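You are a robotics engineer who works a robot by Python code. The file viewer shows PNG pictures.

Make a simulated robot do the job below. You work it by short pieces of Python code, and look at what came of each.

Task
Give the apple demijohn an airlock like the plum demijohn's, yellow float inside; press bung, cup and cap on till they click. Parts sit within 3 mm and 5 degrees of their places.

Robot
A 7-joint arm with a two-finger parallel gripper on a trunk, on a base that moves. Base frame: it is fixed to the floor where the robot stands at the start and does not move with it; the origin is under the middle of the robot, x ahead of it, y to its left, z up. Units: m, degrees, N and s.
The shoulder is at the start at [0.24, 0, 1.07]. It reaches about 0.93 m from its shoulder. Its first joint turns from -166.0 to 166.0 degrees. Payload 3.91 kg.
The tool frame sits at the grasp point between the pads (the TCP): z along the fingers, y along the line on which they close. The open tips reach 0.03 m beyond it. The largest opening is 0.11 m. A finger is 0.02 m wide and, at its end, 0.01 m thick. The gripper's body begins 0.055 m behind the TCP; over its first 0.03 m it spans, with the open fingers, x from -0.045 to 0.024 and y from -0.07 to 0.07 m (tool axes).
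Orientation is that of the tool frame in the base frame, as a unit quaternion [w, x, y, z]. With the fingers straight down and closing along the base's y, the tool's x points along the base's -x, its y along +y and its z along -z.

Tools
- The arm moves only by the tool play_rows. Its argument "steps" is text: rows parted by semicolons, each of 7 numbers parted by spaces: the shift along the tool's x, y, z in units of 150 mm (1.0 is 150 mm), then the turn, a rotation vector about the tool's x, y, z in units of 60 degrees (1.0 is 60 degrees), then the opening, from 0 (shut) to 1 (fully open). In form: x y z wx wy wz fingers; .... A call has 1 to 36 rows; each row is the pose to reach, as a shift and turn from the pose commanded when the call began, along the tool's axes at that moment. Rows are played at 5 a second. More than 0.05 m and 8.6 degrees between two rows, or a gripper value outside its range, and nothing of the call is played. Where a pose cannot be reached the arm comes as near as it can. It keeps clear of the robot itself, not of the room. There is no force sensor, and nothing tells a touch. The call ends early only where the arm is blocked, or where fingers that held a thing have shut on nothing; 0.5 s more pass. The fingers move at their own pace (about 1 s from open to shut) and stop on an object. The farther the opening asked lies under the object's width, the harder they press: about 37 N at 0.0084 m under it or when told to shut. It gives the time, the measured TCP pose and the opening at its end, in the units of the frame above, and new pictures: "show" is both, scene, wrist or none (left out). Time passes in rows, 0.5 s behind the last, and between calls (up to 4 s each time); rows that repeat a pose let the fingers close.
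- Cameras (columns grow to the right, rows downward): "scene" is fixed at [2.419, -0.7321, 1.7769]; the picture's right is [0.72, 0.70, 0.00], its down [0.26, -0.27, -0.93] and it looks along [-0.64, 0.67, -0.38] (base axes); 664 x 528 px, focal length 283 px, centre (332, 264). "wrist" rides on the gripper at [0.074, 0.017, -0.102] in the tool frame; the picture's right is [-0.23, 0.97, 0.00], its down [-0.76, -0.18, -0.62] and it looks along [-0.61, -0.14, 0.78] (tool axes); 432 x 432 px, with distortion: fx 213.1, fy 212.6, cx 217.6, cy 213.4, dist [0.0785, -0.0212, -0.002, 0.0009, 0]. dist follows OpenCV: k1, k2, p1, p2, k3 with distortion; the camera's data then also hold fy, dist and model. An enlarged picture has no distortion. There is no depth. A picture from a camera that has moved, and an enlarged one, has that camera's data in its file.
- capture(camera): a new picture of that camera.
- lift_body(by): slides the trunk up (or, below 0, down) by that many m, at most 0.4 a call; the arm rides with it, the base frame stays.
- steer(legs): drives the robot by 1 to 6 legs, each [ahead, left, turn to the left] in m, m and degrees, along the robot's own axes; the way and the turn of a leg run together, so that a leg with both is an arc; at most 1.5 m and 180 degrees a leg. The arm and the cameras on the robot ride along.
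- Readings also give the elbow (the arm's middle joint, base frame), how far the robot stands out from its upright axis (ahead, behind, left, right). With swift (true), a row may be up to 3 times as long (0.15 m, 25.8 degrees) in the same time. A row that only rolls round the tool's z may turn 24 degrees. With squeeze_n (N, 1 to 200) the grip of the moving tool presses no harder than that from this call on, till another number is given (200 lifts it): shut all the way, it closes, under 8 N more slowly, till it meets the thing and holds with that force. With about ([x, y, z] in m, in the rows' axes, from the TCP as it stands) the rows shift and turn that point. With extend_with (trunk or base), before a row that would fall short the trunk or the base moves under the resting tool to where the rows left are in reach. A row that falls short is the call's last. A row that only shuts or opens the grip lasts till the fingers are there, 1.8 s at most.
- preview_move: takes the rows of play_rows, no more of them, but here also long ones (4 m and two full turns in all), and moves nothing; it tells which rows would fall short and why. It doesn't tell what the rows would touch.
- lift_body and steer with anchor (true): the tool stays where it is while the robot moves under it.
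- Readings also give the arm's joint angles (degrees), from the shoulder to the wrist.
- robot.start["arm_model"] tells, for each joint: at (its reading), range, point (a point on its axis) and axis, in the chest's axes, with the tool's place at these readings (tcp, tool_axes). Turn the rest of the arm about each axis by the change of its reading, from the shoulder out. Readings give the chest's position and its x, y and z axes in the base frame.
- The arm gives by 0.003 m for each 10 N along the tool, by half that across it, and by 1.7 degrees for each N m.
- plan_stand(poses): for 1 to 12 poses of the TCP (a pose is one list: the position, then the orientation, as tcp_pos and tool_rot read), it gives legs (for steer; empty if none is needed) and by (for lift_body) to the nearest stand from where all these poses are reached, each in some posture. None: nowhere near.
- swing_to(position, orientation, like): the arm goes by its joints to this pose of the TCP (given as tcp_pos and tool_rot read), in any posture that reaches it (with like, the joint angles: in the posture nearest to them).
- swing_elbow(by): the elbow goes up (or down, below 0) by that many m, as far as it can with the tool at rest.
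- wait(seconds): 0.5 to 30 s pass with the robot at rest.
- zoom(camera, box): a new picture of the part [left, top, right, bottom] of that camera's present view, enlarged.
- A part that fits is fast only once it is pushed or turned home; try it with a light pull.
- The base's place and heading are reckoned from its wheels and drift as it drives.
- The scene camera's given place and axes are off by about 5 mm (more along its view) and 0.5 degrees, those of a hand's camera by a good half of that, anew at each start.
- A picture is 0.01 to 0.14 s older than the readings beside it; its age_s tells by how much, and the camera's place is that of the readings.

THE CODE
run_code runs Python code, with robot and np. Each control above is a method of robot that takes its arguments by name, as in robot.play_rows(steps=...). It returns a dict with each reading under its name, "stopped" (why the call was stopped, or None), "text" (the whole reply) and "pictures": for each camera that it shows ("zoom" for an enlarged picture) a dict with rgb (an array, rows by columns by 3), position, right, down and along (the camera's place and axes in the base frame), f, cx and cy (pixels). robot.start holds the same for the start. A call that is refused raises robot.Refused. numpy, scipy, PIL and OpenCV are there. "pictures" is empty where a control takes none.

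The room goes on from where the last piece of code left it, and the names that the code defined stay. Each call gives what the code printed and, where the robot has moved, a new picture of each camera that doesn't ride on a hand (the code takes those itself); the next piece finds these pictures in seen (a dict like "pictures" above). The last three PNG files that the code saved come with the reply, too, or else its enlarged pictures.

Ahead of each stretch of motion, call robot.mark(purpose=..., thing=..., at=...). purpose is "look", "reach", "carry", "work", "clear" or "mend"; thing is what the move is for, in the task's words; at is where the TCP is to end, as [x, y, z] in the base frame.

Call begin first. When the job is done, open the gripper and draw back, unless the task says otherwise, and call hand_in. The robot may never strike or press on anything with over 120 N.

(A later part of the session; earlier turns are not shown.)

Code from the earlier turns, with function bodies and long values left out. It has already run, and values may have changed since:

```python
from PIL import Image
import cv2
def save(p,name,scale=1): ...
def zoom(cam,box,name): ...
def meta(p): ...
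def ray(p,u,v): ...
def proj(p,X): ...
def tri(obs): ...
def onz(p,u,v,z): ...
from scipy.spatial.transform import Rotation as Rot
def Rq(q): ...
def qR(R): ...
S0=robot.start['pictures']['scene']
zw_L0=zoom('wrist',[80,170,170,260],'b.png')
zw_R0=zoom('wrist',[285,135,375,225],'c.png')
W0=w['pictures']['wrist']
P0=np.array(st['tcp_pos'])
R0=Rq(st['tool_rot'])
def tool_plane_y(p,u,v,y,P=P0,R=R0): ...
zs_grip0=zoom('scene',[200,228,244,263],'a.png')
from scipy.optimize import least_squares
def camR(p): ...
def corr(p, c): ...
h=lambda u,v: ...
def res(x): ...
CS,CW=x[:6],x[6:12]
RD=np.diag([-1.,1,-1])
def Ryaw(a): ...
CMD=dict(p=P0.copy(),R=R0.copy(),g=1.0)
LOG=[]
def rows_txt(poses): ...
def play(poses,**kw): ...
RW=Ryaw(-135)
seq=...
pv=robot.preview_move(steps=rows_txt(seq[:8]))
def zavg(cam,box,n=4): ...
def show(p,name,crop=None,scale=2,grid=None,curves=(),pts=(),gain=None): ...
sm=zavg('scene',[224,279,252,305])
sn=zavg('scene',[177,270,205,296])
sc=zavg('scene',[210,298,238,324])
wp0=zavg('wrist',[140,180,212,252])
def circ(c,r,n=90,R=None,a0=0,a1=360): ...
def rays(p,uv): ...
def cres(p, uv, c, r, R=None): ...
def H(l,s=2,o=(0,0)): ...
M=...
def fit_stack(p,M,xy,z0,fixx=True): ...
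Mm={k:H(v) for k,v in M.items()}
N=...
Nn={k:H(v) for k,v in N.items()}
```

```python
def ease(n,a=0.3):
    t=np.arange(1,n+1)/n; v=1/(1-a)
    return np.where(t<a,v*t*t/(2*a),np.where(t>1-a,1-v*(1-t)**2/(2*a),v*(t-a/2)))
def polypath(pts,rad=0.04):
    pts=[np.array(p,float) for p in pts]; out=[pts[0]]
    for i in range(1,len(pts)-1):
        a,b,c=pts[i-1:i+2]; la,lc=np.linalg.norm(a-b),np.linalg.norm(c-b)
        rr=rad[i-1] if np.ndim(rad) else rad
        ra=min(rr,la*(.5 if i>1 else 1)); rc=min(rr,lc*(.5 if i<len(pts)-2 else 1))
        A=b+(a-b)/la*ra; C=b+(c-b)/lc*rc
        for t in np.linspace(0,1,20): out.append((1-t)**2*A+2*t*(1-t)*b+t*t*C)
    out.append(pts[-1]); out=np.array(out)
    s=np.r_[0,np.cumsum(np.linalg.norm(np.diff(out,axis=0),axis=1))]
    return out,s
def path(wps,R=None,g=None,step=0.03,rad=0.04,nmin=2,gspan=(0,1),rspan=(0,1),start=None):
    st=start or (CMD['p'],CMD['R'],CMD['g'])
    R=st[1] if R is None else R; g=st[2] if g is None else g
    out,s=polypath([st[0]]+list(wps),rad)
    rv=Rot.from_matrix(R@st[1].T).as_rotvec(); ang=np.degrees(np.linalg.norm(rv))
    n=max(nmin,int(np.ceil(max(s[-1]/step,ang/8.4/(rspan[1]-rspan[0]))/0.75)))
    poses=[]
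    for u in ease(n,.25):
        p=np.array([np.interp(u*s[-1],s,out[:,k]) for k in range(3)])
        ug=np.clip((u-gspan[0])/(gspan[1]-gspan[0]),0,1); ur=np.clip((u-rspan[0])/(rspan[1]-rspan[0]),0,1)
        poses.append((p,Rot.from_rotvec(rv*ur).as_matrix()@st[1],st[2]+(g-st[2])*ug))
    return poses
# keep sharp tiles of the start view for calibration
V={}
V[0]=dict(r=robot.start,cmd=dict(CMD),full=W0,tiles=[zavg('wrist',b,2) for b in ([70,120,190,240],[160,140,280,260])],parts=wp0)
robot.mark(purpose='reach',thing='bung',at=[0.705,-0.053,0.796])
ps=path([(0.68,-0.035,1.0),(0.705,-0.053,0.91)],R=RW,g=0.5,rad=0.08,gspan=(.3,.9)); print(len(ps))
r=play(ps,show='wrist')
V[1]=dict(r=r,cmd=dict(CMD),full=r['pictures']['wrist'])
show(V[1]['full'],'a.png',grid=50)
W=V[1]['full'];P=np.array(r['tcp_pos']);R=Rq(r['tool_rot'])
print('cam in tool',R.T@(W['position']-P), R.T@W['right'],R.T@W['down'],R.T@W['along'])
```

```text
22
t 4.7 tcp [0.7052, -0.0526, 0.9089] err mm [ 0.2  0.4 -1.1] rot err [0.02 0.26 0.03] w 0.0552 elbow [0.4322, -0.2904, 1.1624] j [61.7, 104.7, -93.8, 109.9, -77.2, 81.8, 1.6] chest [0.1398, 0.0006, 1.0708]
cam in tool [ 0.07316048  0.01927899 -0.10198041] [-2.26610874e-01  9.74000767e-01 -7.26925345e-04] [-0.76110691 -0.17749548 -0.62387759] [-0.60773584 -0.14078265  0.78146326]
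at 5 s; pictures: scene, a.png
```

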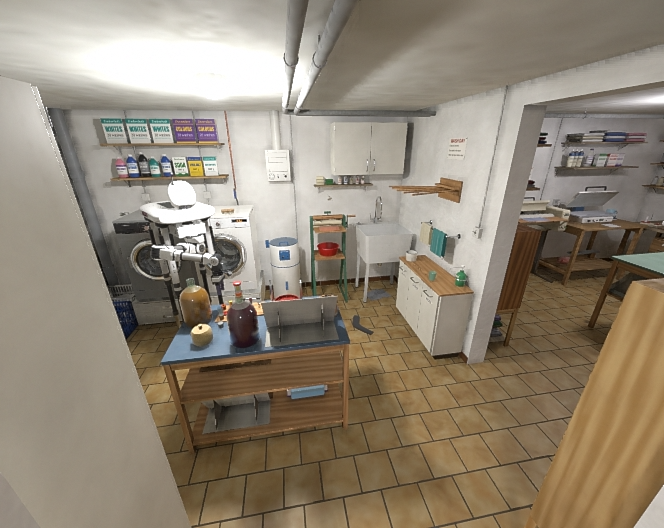

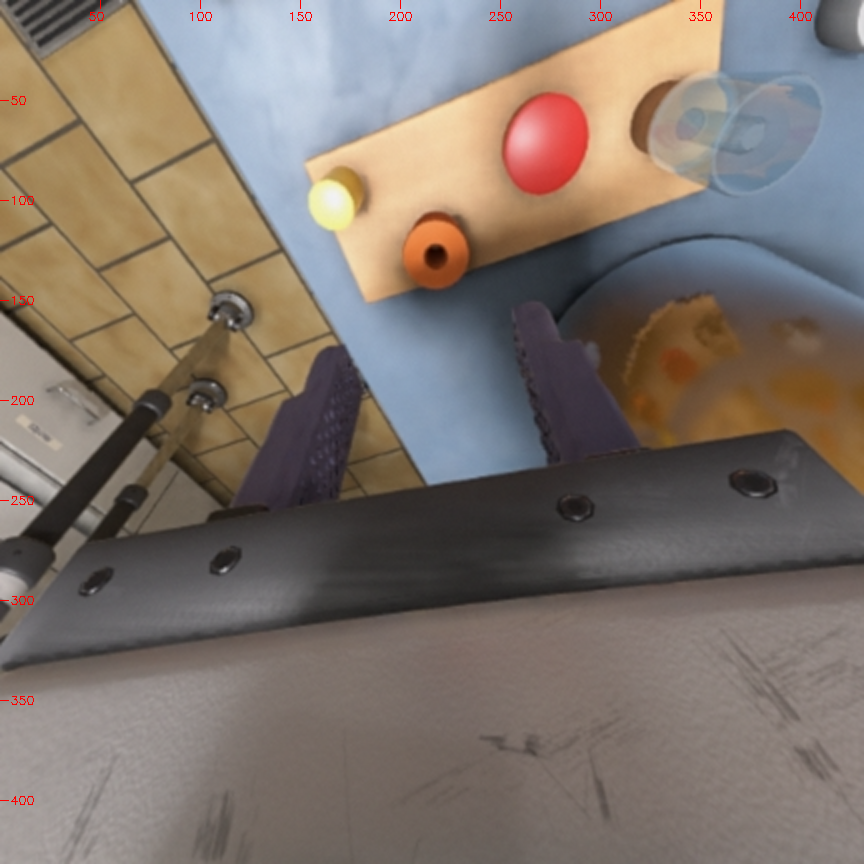

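```python
v=V[1]
v['A']=zavg('wrist',[145,65,245,165]); v['B']=zavg('wrist',[232,32,312,112]); v['C']=zavg('wrist',[310,15,420,125]); v['F']=zavg('wrist',[160,120,280,240]); v['D']=zavg('wrist',[270,90,420,240])
uv=proj(corr(S0,CS),CMD['p']+[0,0,-.03])[0]
def sbox(X):
    u,v=proj(corr(S0,CS),np.array(X))[0]; return [int(u-20),int(v-16),int(u+21),int(v+17)]
v['S']=zavg('scene',sbox(CMD['p']+[0,0,-.04]))
def mosaic(ims,name,cols=2):
    hh=max(i.shape[0] for i in ims); ww=max(i.shape[1] for i in ims); rows=(len(ims)+cols-1)//cols
    out=np.zeros((hh*rows,ww*cols,3),np.uint8)
    for k,i in enumerate(ims): out[(k//cols)*hh:(k//cols)*hh+i.shape[0],(k%cols)*ww:(k%cols)*ww+i.shape[1]]=i
    Image.fromarray(out).save(name)
mosaic([show(v[k],None,grid=50) for k in 'AB'],'a.png'); mosaic([show(v[k],None,grid=50) for k in 'CF'],'b.png'); show(v['S'],'c.png',grid=50)
print(meta(v['A']),meta(v['full']))
print(r['text'])
```

```text
{'position': array([ 0.771 , -0.0145,  1.0106]), 'right': array([ 0.5289, -0.8487, -0.0019]), 'down': array([-0.6607, -0.4132,  0.6267]), 'along': array([-0.5326, -0.3302, -0.7792]), 'f': 930.5, 'cx': 312.9, 'cy': 633.9, 'age_s': 0.053} {'position': array([ 0.771 , -0.0145,  1.0106]), 'right': array([ 0.5289, -0.8487, -0.0019]), 'down': array([-0.6607, -0.4132,  0.6267]), 'along': array([-0.5326, -0.3302, -0.7792]), 'f': 213.1, 'cx': 217.6, 'cy': 213.4, 'fy': 212.6, 'dist': array([ 0.0785, -0.0212, -0.002 ,  0.0009,  0.    ]), 'model': 'radial', 'age_s': 0.053}
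time: 4.7
tcp_pos: [0.7052, -0.0526, 0.9089]
tool_rot: [-0.001, 0.924, 0.383, -0.002]
width: 0.0552
joint angles: [61.7, 104.7, -93.8, 109.9, -77.2, 81.8, 1.6]
elbow: [0.4322, -0.2904, 1.1624]
joints allow a turn about the tool's z of: [170.0, -170.0]
trunk travel left (down, up): [-0.585, 0.097]
robot x, y, heading: [-0.0001, -0.0019, -0.1]
stands out: [0.796, 0.34, 0.34, 0.366]
chest position: [0.1398, 0.0006, 1.0708]
chest axes: [[1.0, 0.0, 0.0], [0.0, 1.0, 0.0], [0.0, 0.0, 1.0]]
at 5 s; pictures: a.png, b.png, c.png
```

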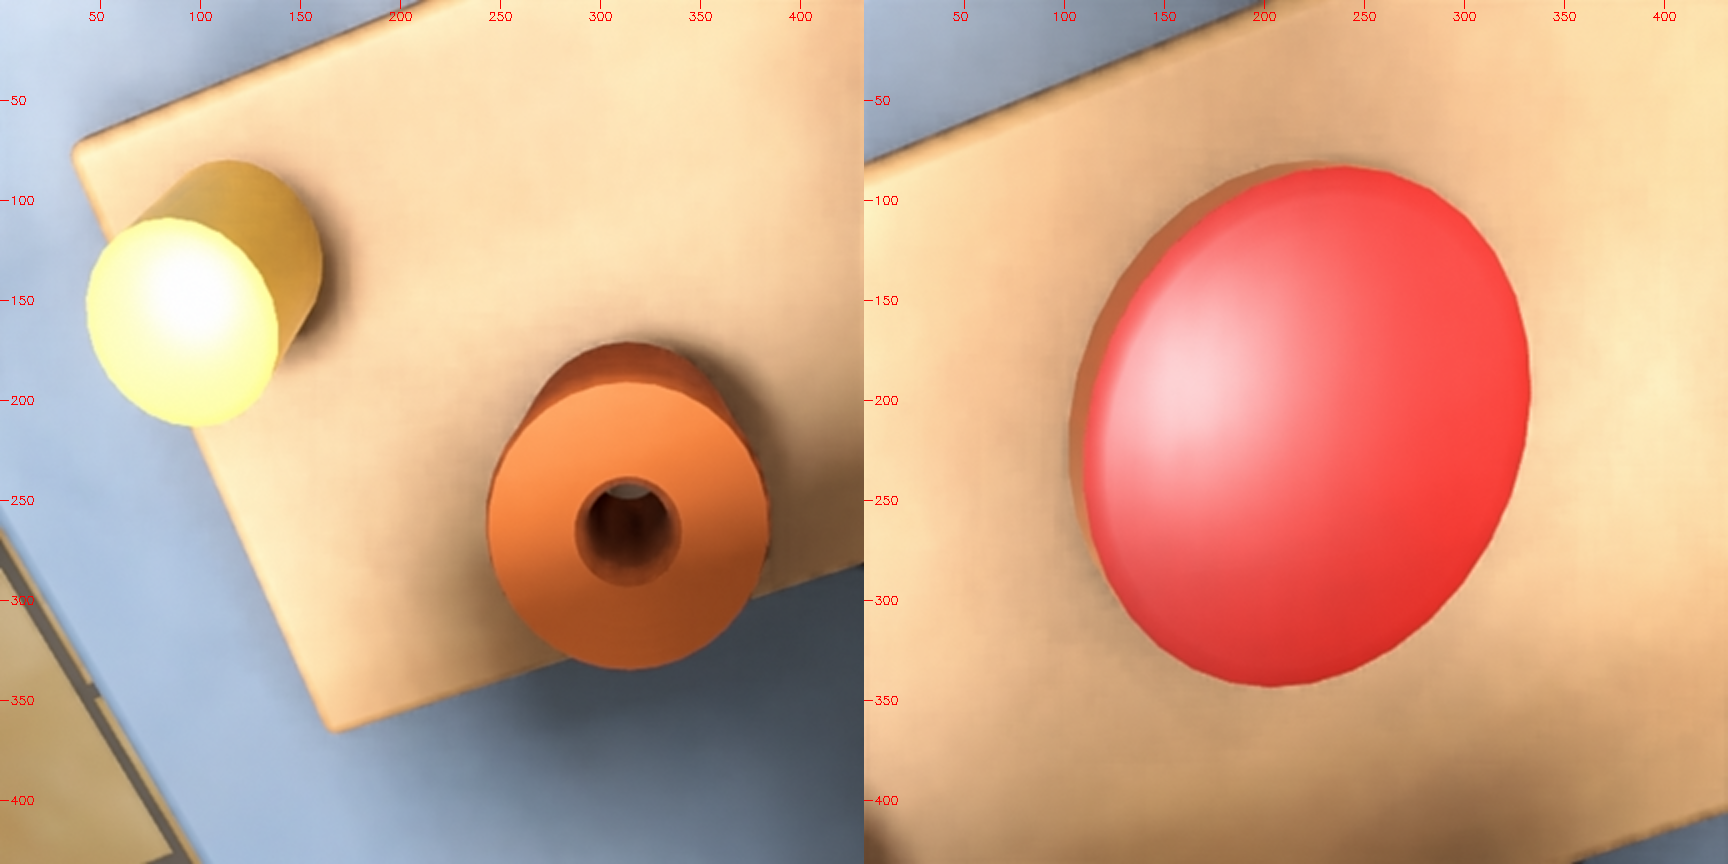

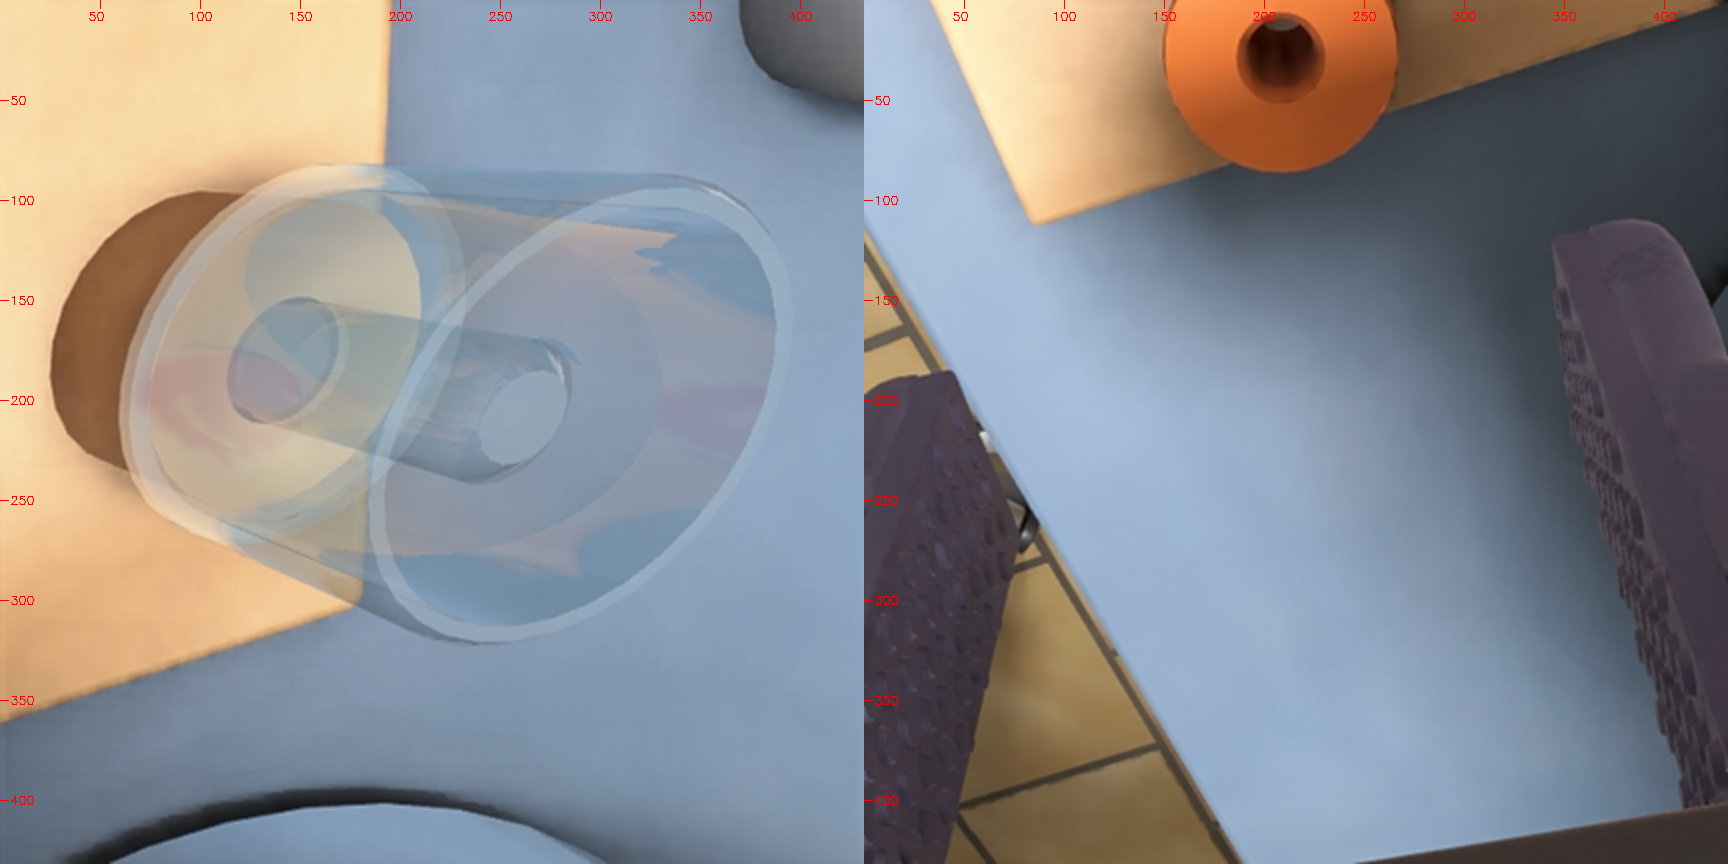

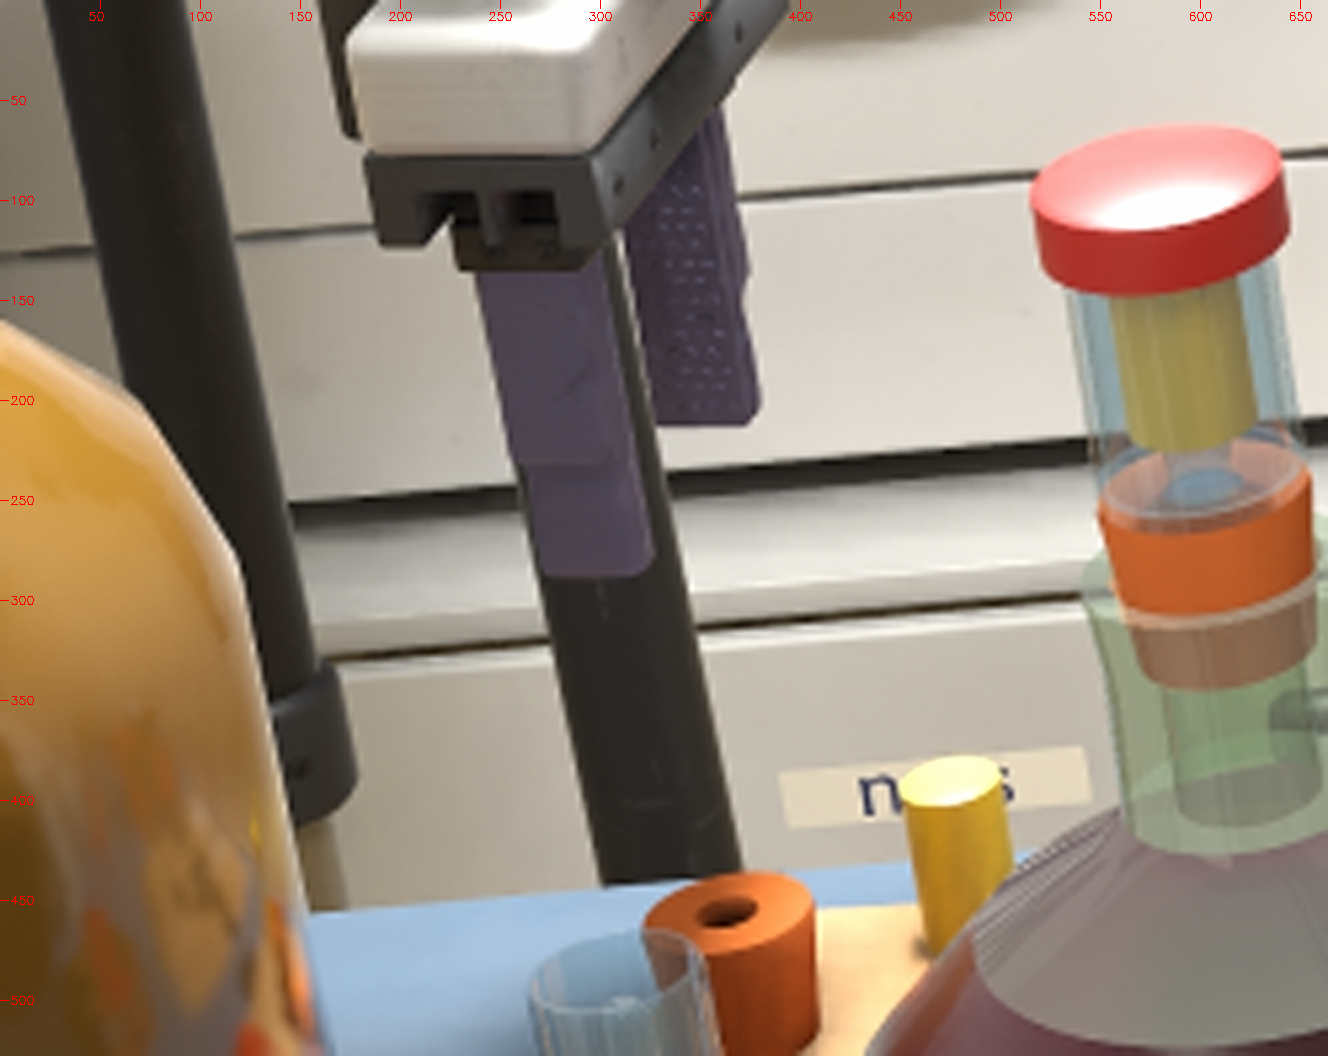

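```python
from scipy.ndimage import map_coordinates, gaussian_filter1d
def snap(p,uv,nrm,rng=3,sig=1.0,sign=0):
    im=np.asarray(p['rgb'],float); t=np.arange(-rng-3,rng+3.01,.25); out=[];st=[]
    for q,n in zip(uv,nrm):
        X=q+t[:,None]*n
        if X.min()<1 or X[:,0].max()>im.shape[1]-2 or X[:,1].max()>im.shape[0]-2: continue
        pr=np.stack([map_coordinates(im[...,c],[X[:,1],X[:,0]],order=1) for c in range(3)],1)
        d=gaussian_filter1d(pr,sig*4,axis=0,order=1)*4
        g=np.linalg.norm(d,axis=1) if sign==0 else sign*d.sum(1)/1.73
        ok=np.where(abs(t)<=rng)[0]; k=ok[np.argmax(g[ok])]
        if k in(ok[0],ok[-1]): continue
        dt=.5*(g[k-1]-g[k+1])/(g[k-1]-2*g[k]+g[k+1])*.25
        out.append(q+(t[k]+dt)*n); st.append(g[k])
    return np.array(out).reshape(-1,2),np.array(st)
def snap_circle(pc,c,r,R=None,arcs=((0,360),),rng=3,da=8,sig=1.0,thr=1.5,sign=0):
    uv=[];nr=[]
    for a0,a1 in arcs:
        n=max(2,int((a1-a0)/da)); A=proj(pc,circ(c,r,n,R,a0,a1)); B=proj(pc,circ(c,r,n,R,a0+.5,a1+.5)); O=proj(pc,circ(c,r*1.01,n,R,a0,a1))
        T=B-A; N=np.stack([T[:,1],-T[:,0]],1); N/=np.linalg.norm(N,axis=1)[:,None]; N*=np.sign(((O-A)*N).sum(1))[:,None]
        uv+=list(A);nr+=list(N)
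    e,s=snap(pc,uv,nr,rng,sig,sign); return e[s>thr]
CT=np.array([0.074,0.017,-0.102])
CR=camR(dict(right=[-.2272,.9738,0],down=[-.7605,-.1774,-.6247],along=[-.6083,-.1419,.7809]))
PAR={};PRI={}
def par(n,v,s): PAR[n]=np.atleast_1d(np.array(v,float)); PRI[n]=(PAR[n].copy(),np.broadcast_to(np.array(s,float),PAR[n].shape).copy())
d2=np.radians
par('cs',np.zeros(6),[.005,.005,.01,d2(.5),d2(.5),d2(.5)]); PAR['cs']=CS.copy()
par('cw',np.zeros(6),[.003]*3+[d2(.3)]*3); PAR['cw']=CW.copy()
par('c0',np.zeros(6),[.001]*3+[d2(.2)]*3)
par('fin',[.0096,.03,0],[.0005,.0003,.0004])
def addview(i): par('v%d'%i,np.zeros(6),[.0006]*3+[d2(.15)]*3)
def vpose(i,Q=None):
    Q=Q or PAR; d=Q['v%d'%i]+Q['c0']; c=V[i]['cmd']
    return c['p']+d[:3],Rot.from_rotvec(d[3:]).as_matrix()@c['R']
def wcam(p,P,R,Q=None):
    Q=Q or PAR; c=Q['cw']; q=dict(p); q['position']=P+R@(CT+CR@c[:3]); q['right'],q['down'],q['along']=(R@CR@Rot.from_rotvec(c[3:]).as_matrix()).T; return q
def isscene(p): return p['position'][0]>2
def cam(p,i=None,Q=None):
    Q=Q or PAR
    return corr(p,Q['cs']) if isscene(p) else wcam(p,*vpose(i,Q),Q)
# a circle = (object, feature); the object is a place (x,y,z of its reference), the feature is (dz, r)
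def geo(obj,feat,i=None,Q=None):
    Q=Q or PAR; o=Q[obj]; dz,r=Q[feat]; Ro=Rot.from_rotvec([o[3],o[4],0]).as_matrix() if len(o)>3 else np.eye(3)
    if obj.startswith('h_'):
        P,R=vpose(i,Q); Rw=R@Ro@np.diag([-1.,1,-1]); return P+R@o[:3]+Rw[:,2]*dz,r,Rw
    return o[:3]+Ro[:,2]*dz,r,Ro
OBS={}
def resid(Q,detail=False):
    out={}
    out['pri']=np.concatenate([(Q[k]-PRI[k][0])/PRI[k][1] for k in Q])
    for i in V:
        if 'v%d'%i not in Q: continue
        P,R=vpose(i,Q); r=V[i]['r']; W=V[i]['full']; Rc=camR(W)@CR.T; Pc=W['position']-Rc@CT
        out['read%d'%i]=np.r_[(P-r['tcp_pos'])/.0007,Rot.from_matrix(R@Rq(r['tool_rot']).T).as_rotvec()/d2(.15),(P-Pc)/.0015,Rot.from_matrix(R@Rc.T).as_rotvec()/d2(.15)]
    for k,o in OBS.items():
        pc=cam(o['p'],o['v'],Q)
        if o['t']=='c':
            c,r,R=geo(o['obj'],o['feat'],o['v'],Q); e=cres(pc,o['uv'],c,r,R)
            if not detail: e=np.sign(e)*np.sqrt(2*.6**2*np.log1p(e*e/(2*.6**2))+.02*e*e)/o['s']*min(1,np.sqrt(10/len(e)))
        elif o['t']=='f':
            P,R=vpose(o['v'],Q); hw,zt,dy=Q['fin']; w=V[o['v']]['r']['width']/2+dy
            e=(proj(pc,P+np.array([[sx*hw,sy*w,zt] for sx,sy in o['sg']])@R.T)-o['uv']).ravel()/(1 if detail else o['s'])
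        elif o['t']=='p':
            e=(proj(pc,Q[o['obj']])-o['uv']).ravel()/(1 if detail else o['s'])
        out[k]=e
    for k,f in EXTRA.items(): out[k]=np.atleast_1d(f(Q))
    return out
EXTRA={}
def solve(keys=None,verbose=True):
    keys=keys or list(PAR); ix=np.cumsum([0]+[len(PAR[k]) for k in keys])
    def un(x):
        Q=dict(PAR); Q.update({k:x[a:b] for k,a,b in zip(keys,ix,ix[1:])}); return Q
    s=least_squares(lambda x:np.concatenate(list(resid(un(x)).values())),np.concatenate([PAR[k] for k in keys]),x_scale=.001,max_nfev=25,ftol=1e-5)
    PAR.update(un(s.x)); sd=np.sqrt(np.diag(np.linalg.inv(s.jac.T@s.jac)))
    global SD; SD={k:sd[a:b] for k,a,b in zip(keys,ix,ix[1:])}
    if verbose:
        for k in (keys if verbose is True else verbose): print(k,np.round(PAR[k]*1e3,2),'+-',np.round(SD[k]*1e3,2))
    print({k:round(float(np.sqrt(np.mean(e**2))),2) for k,e in resid(PAR,True).items()})
def oc(name,p,v,obj,feat,uv,s=None): OBS[name]=dict(t='c',p=p,v=v,obj=obj,feat=feat,uv=np.array(uv,float),s=s or (.7 if isscene(p) else .4))
def resnap(name,arcs=None,rng=2.5,**kw):
    o=OBS[name]; pc=cam(o['p'],o['v']); c,r,R=geo(o['obj'],o['feat'],o['v'])
    if arcs is None: arcs=o.get('arcs')
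    if arcs is None:
        oo,d=rays(pc,o['uv']); oo=(oo-c)@R; d=d@R; X=oo+d*(-oo[2]/d[:,2])[:,None]; a=np.sort(np.degrees(np.arctan2(X[:,1],X[:,0]))%360)
        gaps=np.diff(np.r_[a,a[0]+360]); arcs=[(a[k],a[k]+gaps[k]) for k in range(len(a)) if gaps[k]<100]
    o['arcs']=arcs; o['uv']=snap_circle(pc,c,r,R,arcs,rng,**kw)
def overlay(p,v,items=None,**kw):
    pc=cam(p,v); os_=[o for o in OBS.values() if o['p'] is p and o['t']=='c']
    items=items or [(o['obj'],o['feat']) for o in os_]
    cs=[]
    for ob,ft in items:
        c,r,R=geo(ob,ft,v); cs.append(proj(pc,circ(c,r,48,R)))
    return show(p,None,curves=cs,**kw)
np.set_printoptions(suppress=True,linewidth=200)
addview(0);addview(1)
par('bung',[.705,-.053,.779],.02);par('float',[.6995,.001,.786],.02);par('cap',[.765,-.06,.76],.02);par('cup',[.808,-.118,.835],.02)
for n,dz,r_ in [('bung_top',0,.0175),('float_top',0,.0105),('cap_top',0,.020),('cup_rim',0,.0165)]: par(n,[0,r_],[1e-6,.003])
for n,dz,r_ in [('bung_bot',-.031,.0142),('float_bot',-.039,.0105),('cap_bot',-.0125,.02),('cup_bot',-.056,.0165),('tube_top',-.008,.0035),('holder_bot',-.087,.014)]: par(n,[dz,r_],[.005,.002])
par('bung_hole',[0,.0065],[1e-6,.002]); par('cup_in',[0,.015],[1e-6,.002])
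OBS['fL0']=dict(t='f',p=zw_L0,v=0,sg=[(1,-1),(-1,-1)],uv=H([(517,96),(630,305)]),s=1.)
OBS['fR0']=dict(t='f',p=zw_R0,v=0,sg=[(1,1),(-1,1)],uv=H([(162,80),(161,345)]),s=1.)
OBS['fS0']=dict(t='f',p=zs_grip0,v=0,sg=[(-1,-1),(-1,1),(1,1)],uv=H([(553,750),(988,636),(952,619)]),s=1.5)
OBS['fW1']=dict(t='f',p=v['F'],v=1,sg=[(1,-1),(-1,-1),(1,1)],uv=H([(954-864,371),(1021-864,535),(1552-864,238)]),s=1.)
OBS['fS1']=dict(t='f',p=v['S'],v=1,sg=[(1,-1),(-1,-1),(1,1)],uv=H([(749,426),(657,425),(655,553)]),s=1.5)
B=lambda l:H([(u-864,w) for u,w in l])
oc('b1',v['A'],1,'bung','bung_top',H([(628,381),(730,425),(768,520),(730,625),(628,669),(528,628),(488,525),(528,424)]))
oc('b1h',v['A'],1,'bung','bung_hole',H([(628,476),(681,530),(628,586),(574,530)]))
oc('b1b',v['A'],1,'bung','bung_bot',H([(548,380),(590,349),(630,342),(680,355),(712,385)]))
oc('f1',v['A'],1,'float','float_top',H([(168,217),(250,260),(279,335),(255,402),(195,427),(115,385),(86,310),(110,240)]))
oc('f1b',v['A'],1,'float','float_bot',H([(185,172),(230,159),(295,192),(322,260),(316,298)]))
oc('c1',v['B'],1,'cap','cap_top',B([(1340,165),(1470,220),(1531,390),(1450,595),(1275,687),(1135,620),(1084,460),(1170,248)]))
oc('c1b',v['B'],1,'cap','cap_bot',B([(1290,162),(1200,196),(1120,280),(1075,380),(1070,470)]))
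oc('u1',v['C'],1,'cup','cup_rim',H([(660,187),(560,225),(450,322),(380,440),(372,540),(420,622),(490,642),(600,608),(720,505),(785,370),(785,260)]))
oc('u1i',v['C'],1,'cup','cup_in',H([(660,203),(560,243),(450,343),(385,490),(410,590),(490,626),(600,590),(710,495),(776,330),(750,235)]))
oc('u1t',v['C'],1,'cup','tube_top',H([(540,372),(566,398),(548,445),(505,465),(480,438),(500,390)]))
oc('u1b',v['C'],1,'cup','cup_bot',H([(330,167),(250,197),(170,280),(125,370),(122,440),(150,503)]))
oc('u1h',v['C'],1,'cup','holder_bot',H([(200,191),(120,226),(66,300),(51,370),(70,430),(110,463)]))
oc('b0',wp0,0,'bung','bung_top',H([(365,323),(430,343),(454,392),(425,437),(375,447),(315,425),(292,378),(315,336)]))
oc('b0b',wp0,0,'bung','bung_bot',H([(335,270),(385,249),(435,265),(458,298)]))
oc('f0',wp0,0,'float','float_top',H([(605,300),(645,315),(658,345),(640,374),(607,381),(568,365),(556,337),(572,308)]))
oc('f0b',wp0,0,'float','float_bot',H([(580,218),(615,197),(655,208),(669,230)]))
oc('c0',wp0,0,'cap','cap_top',H([(390,501),(455,522),(483,570),(455,615),(400,627),(340,607),(313,558),(340,514)]))
oc('c0b',wp0,0,'cap','cap_bot',H([(330,500),(365,474),(405,470),(460,490),(486,525)]))
oc('bs',sc,0,'bung','bung_top',H([(562,368),(590,332),(660,311),(720,320),(736,342),(700,378),(630,394)]))
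oc('fs',sc,0,'float','float_top',H([(821,230),(845,205),(890,195),(922,212),(895,238),(850,247)]))
oc('cs_',sc,0,'cap','cap_top',H([(660,551),(700,538),(760,533)]))
oc('us',sc,0,'cup','cup_rim',H([(446,430),(470,396),(540,372)]))
oc('ush',sc,0,'cup','holder_bot',H([(528,802),(560,821),(610,819),(660,796),(675,772)]),s=1.5)
for n,X,ob in [('k1',[.67,.03,.747],[(v['A'],1,(69,150)),(wp0,0,(724,211))]),('k2',[.64,-.04,.747],[(v['A'],1,(330,735)),(wp0,0,(375,66))])]:
    par(n,X,.1)
    for j,(p_,i_,uv_) in enumerate(ob): OBS[n+str(j)]=dict(t='p',p=p_,v=i_,obj=n,uv=H([uv_]),s=1.5)
EXTRA['board']=lambda Q:np.array([Q['float'][2]+Q['float_bot'][0],Q['cap'][2]+Q['cap_bot'][0],Q['cup'][2]+Q['holder_bot'][0]]-(Q['bung'][2]+Q['bung_bot'][0]))/.0002
EXTRA['cyl']=lambda Q:np.array([Q['float_top'][1]-Q['float_bot'][1],Q['cap_top'][1]-Q['cap_bot'][1]])/.0002
import time; t0=time.time()
solve(verbose=False)
for k,o in OBS.items():
    if o['t']=='c' and k not in('ush',): resnap(k,rng=2)
solve(); print(time.time()-t0)
mosaic([overlay(v[k],1) for k in 'AB'],'a.png'); mosaic([overlay(v['C'],1),overlay(wp0,0)],'b.png')
```

```text
{'pri': 0.39, 'read0': 0.54, 'read1': 0.51, 'fL0': 0.26, 'fR0': 0.44, 'fS0': 0.51, 'fW1': 0.45, 'fS1': 0.49, 'b1': 0.25, 'b1h': 0.18, 'b1b': 0.31, 'f1': 0.27, 'f1b': 0.19, 'c1': 0.38, 'c1b': 0.48, 'u1': 1.4, 'u1i': 2.27, 'u1t': 0.55, 'u1b': 1.4, 'u1h': 0.64, 'b0': 0.72, 'b0b': 0.62, 'f0': 0.22, 'f0b': 0.48, 'c0': 0.48, 'c0b': 0.34, 'bs': 1.02, 'fs': 0.49, 'cs_': 0.57, 'us': 0.39, 'ush': 0.43, 'k10': 0.28, 'k11': 0.58, 'k20': 0.12, 'k21': 0.18, 'board': 0.29, 'cyl': 0.16}
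cs [-0.74 -3.62  2.87 -6.28 -7.81  3.  ] +- [3.66 3.44 4.12 1.57 1.66 1.55]
cw [ 0.94  2.48  2.96 -2.01  2.02  1.05] +- [0.25 0.28 0.52 1.25 1.44 1.05]
c0 [ 0.27 -0.1  -0.45  0.65  1.88  0.21] +- [0.52 0.52 0.52 1.78 1.73 1.86]
fin [ 9.65 30.    0.6 ] +- [0.07 0.3  0.15]
v0 [ 0.02 -0.    0.04  0.34 -1.21 -1.15] +- [0.47 0.47 0.47 1.91 1.92 1.73]
v1 [ 0.08 -0.04 -0.2   0.02  2.26  1.27] +- [0.47 0.47 0.47 1.91 1.92 1.72]
bung [705.56 -54.25 777.48] +- [0.5  0.51 0.71]
float [700.27   0.54 784.65] +- [0.49 0.49 0.69]
cap [771.03 -76.3  758.5 ] +- [0.55 0.55 0.76]
cup [ 808.26 -118.92  834.45] +- [0.6  0.6  0.69]
bung_top [-0.   17.03] +- [0.   0.04]
float_top [-0.  10.5] +- [0.   0.03]
cap_top [-0.   19.95] +- [0.   0.04]
cup_rim [-0.   16.18] +- [0.   0.05]
bung_bot [-30.76  14.5 ] +- [0.18 0.06]
float_bot [-37.92  10.49] +- [0.2  0.05]
cap_bot [-11.72  19.96] +- [0.17 0.06]
cup_bot [-56.58  16.88] +- [0.3  0.09]
tube_top [-8.03  3.48] +- [0.07 0.02]
holder_bot [-87.78  13.98] +- [0.25 0.07]
bung_hole [0.   6.51] +- [0.   0.03]
cup_in [ 0.   14.94] +- [0.   0.04]
k1 [699.57  23.21 745.6 ] +- [0.6  0.58 1.15]
k2 [648.39 -37.58 744.66] +- [0.63 0.62 1.11]
{'pri': 0.36, 'read0': 0.54, 'read1': 0.52, 'fL0': 0.22, 'fR0': 0.35, 'fS0': 0.57, 'fW1': 0.48, 'fS1': 0.38, 'b1': 0.18, 'b1h': 0.1, 'b1b': 0.2, 'f1': 0.19, 'f1b': 0.2, 'c1': 0.21, 'c1b': 0.17, 'u1': 0.27, 'u1i': 0.33, 'u1t': 0.36, 'u1b': 0.3, 'u1h': 0.17, 'b0': 0.65, 'b0b': 0.18, 'f0': 0.14, 'f0b': 0.09, 'c0': 0.4, 'c0b': 0.12, 'bs': 0.31, 'fs': 0.7, 'cs_': 0.25, 'us': 0.5, 'ush': 0.51, 'k10': 0.29, 'k11': 0.6, 'k20': 0.2, 'k21': 0.29, 'board': 0.22, 'cyl': 0.08}
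4.518266677856445
at 5 s; pictures: a.png, b.png
```

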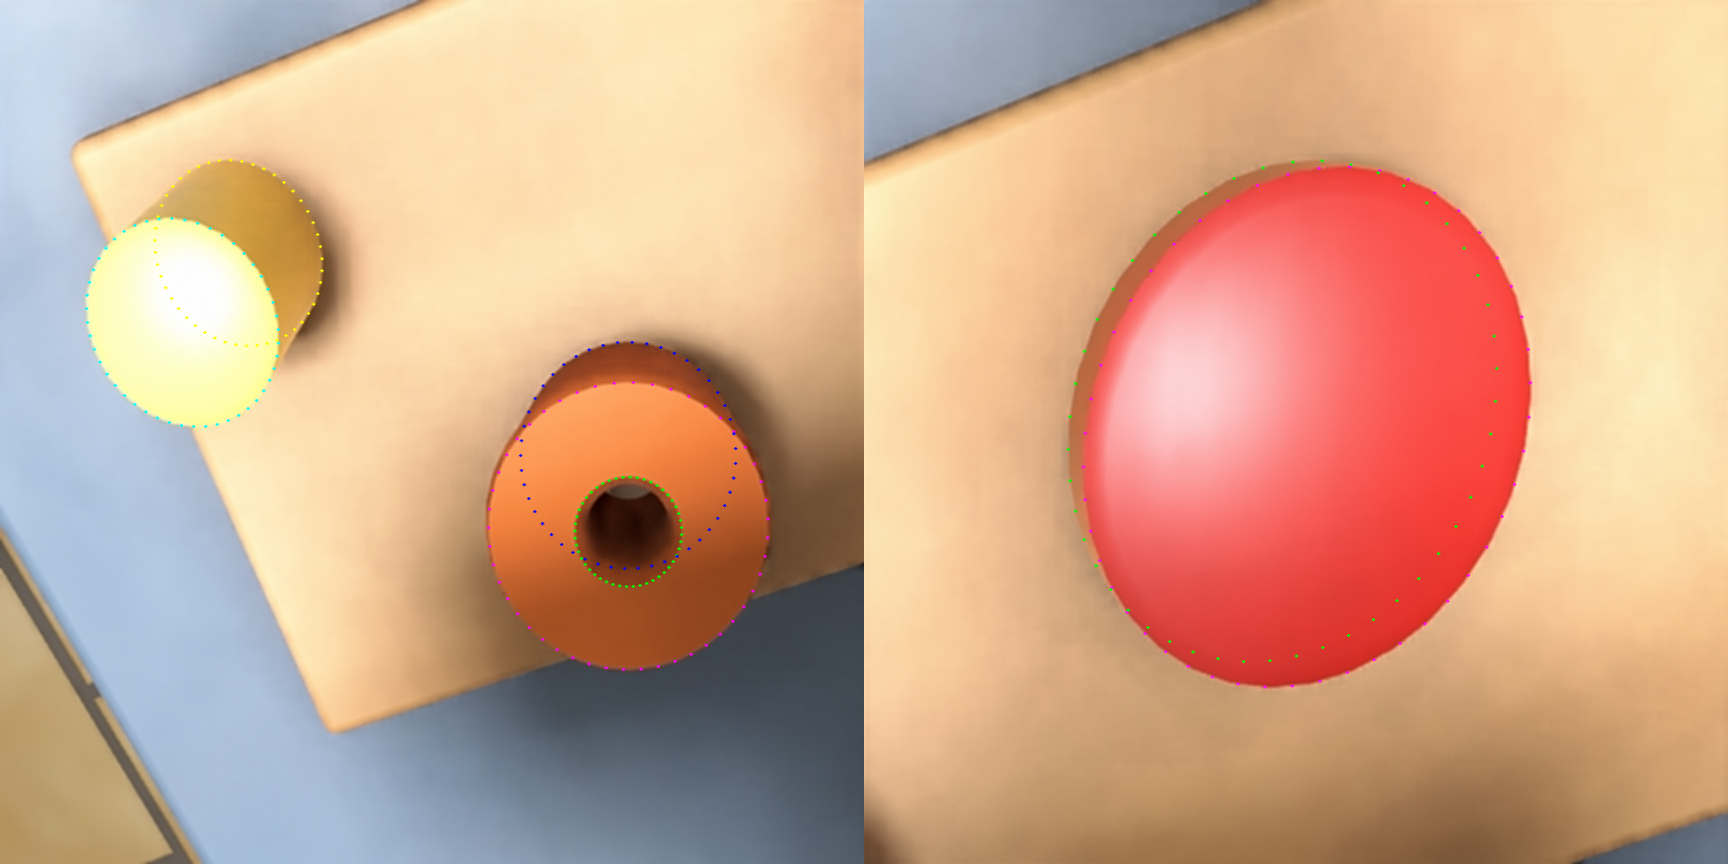

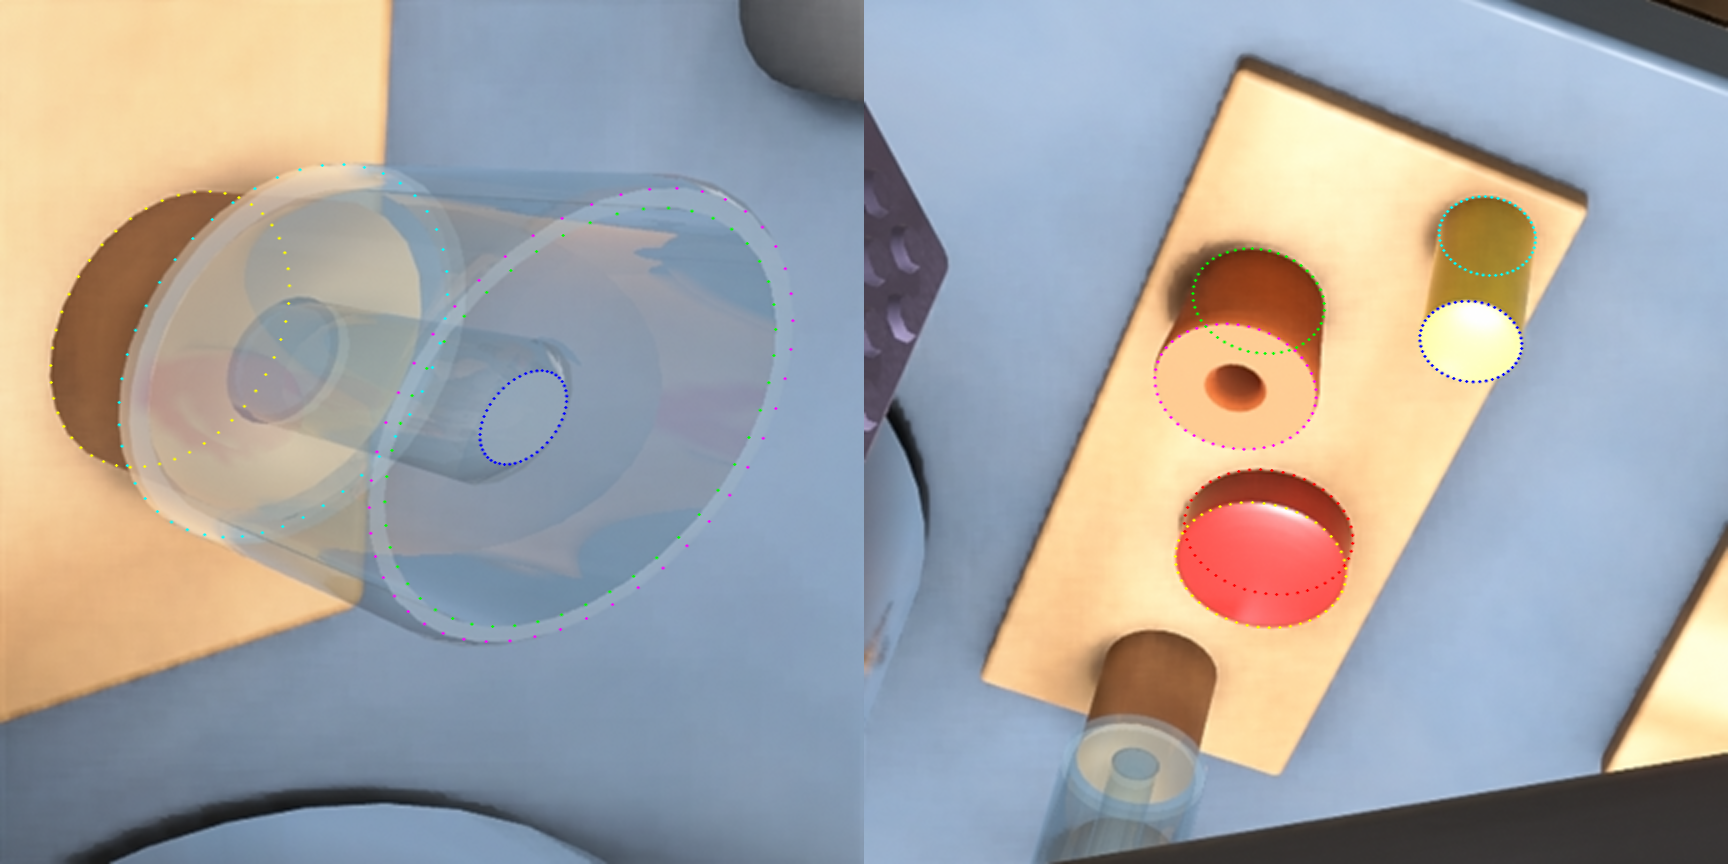

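```python
tgt=np.array([0.7053,-0.0541,0.7971])
robot.mark(purpose='reach',thing='bung',at=list(tgt))
ps=path([(tgt[0],tgt[1],0.85),tgt],step=0.024)
ps+=[(tgt,RW,0.2)]
r=play(ps,show='wrist')
def newview(r):
    i=max(V)+1; V[i]=dict(r=r,cmd=dict(CMD),full=r['pictures']['wrist']); addview(i); return i,V[i]
i,v=newview(r)
def wbox(X,i,half=45):
    u,w_=proj(cam(V[i]['full'],i),np.array(X))[0]; u=int(np.clip(u,half,432-half)); w_=int(np.clip(w_,half,432-half)); return [u-half,w_-half,u+half,w_+half]
v['A']=zavg('wrist',wbox(PAR['bung'],i,50)); v['B']=zavg('wrist',wbox(PAR['float']-[0,0,.01],i)); v['C']=zavg('wrist',wbox(PAR['cap'],i,55)); v['S']=zavg('scene',sbox(PAR['bung']))
mosaic([overlay(v['A'],i,[('bung','bung_top'),('bung','bung_hole'),('bung','bung_bot')],grid=50),overlay(v['B'],i,[('float','float_top'),('float','float_bot')],grid=50)],'a.png')
show(v['S'],'b.png')
```

```text
t 7.2 tcp [0.7065, -0.0552, 0.797] err mm [ 1.2 -1.1 -0.1] rot err [0.02 0.26 0.18] w 0.0338 elbow [0.4524, -0.2919, 1.1028] j [59.2, 96.6, -105.3, 109.0, -88.3, 73.6, 3.3] chest [0.1398, 0.0006, 1.0708]
at 7 s; pictures: scene, a.png, b.png
```

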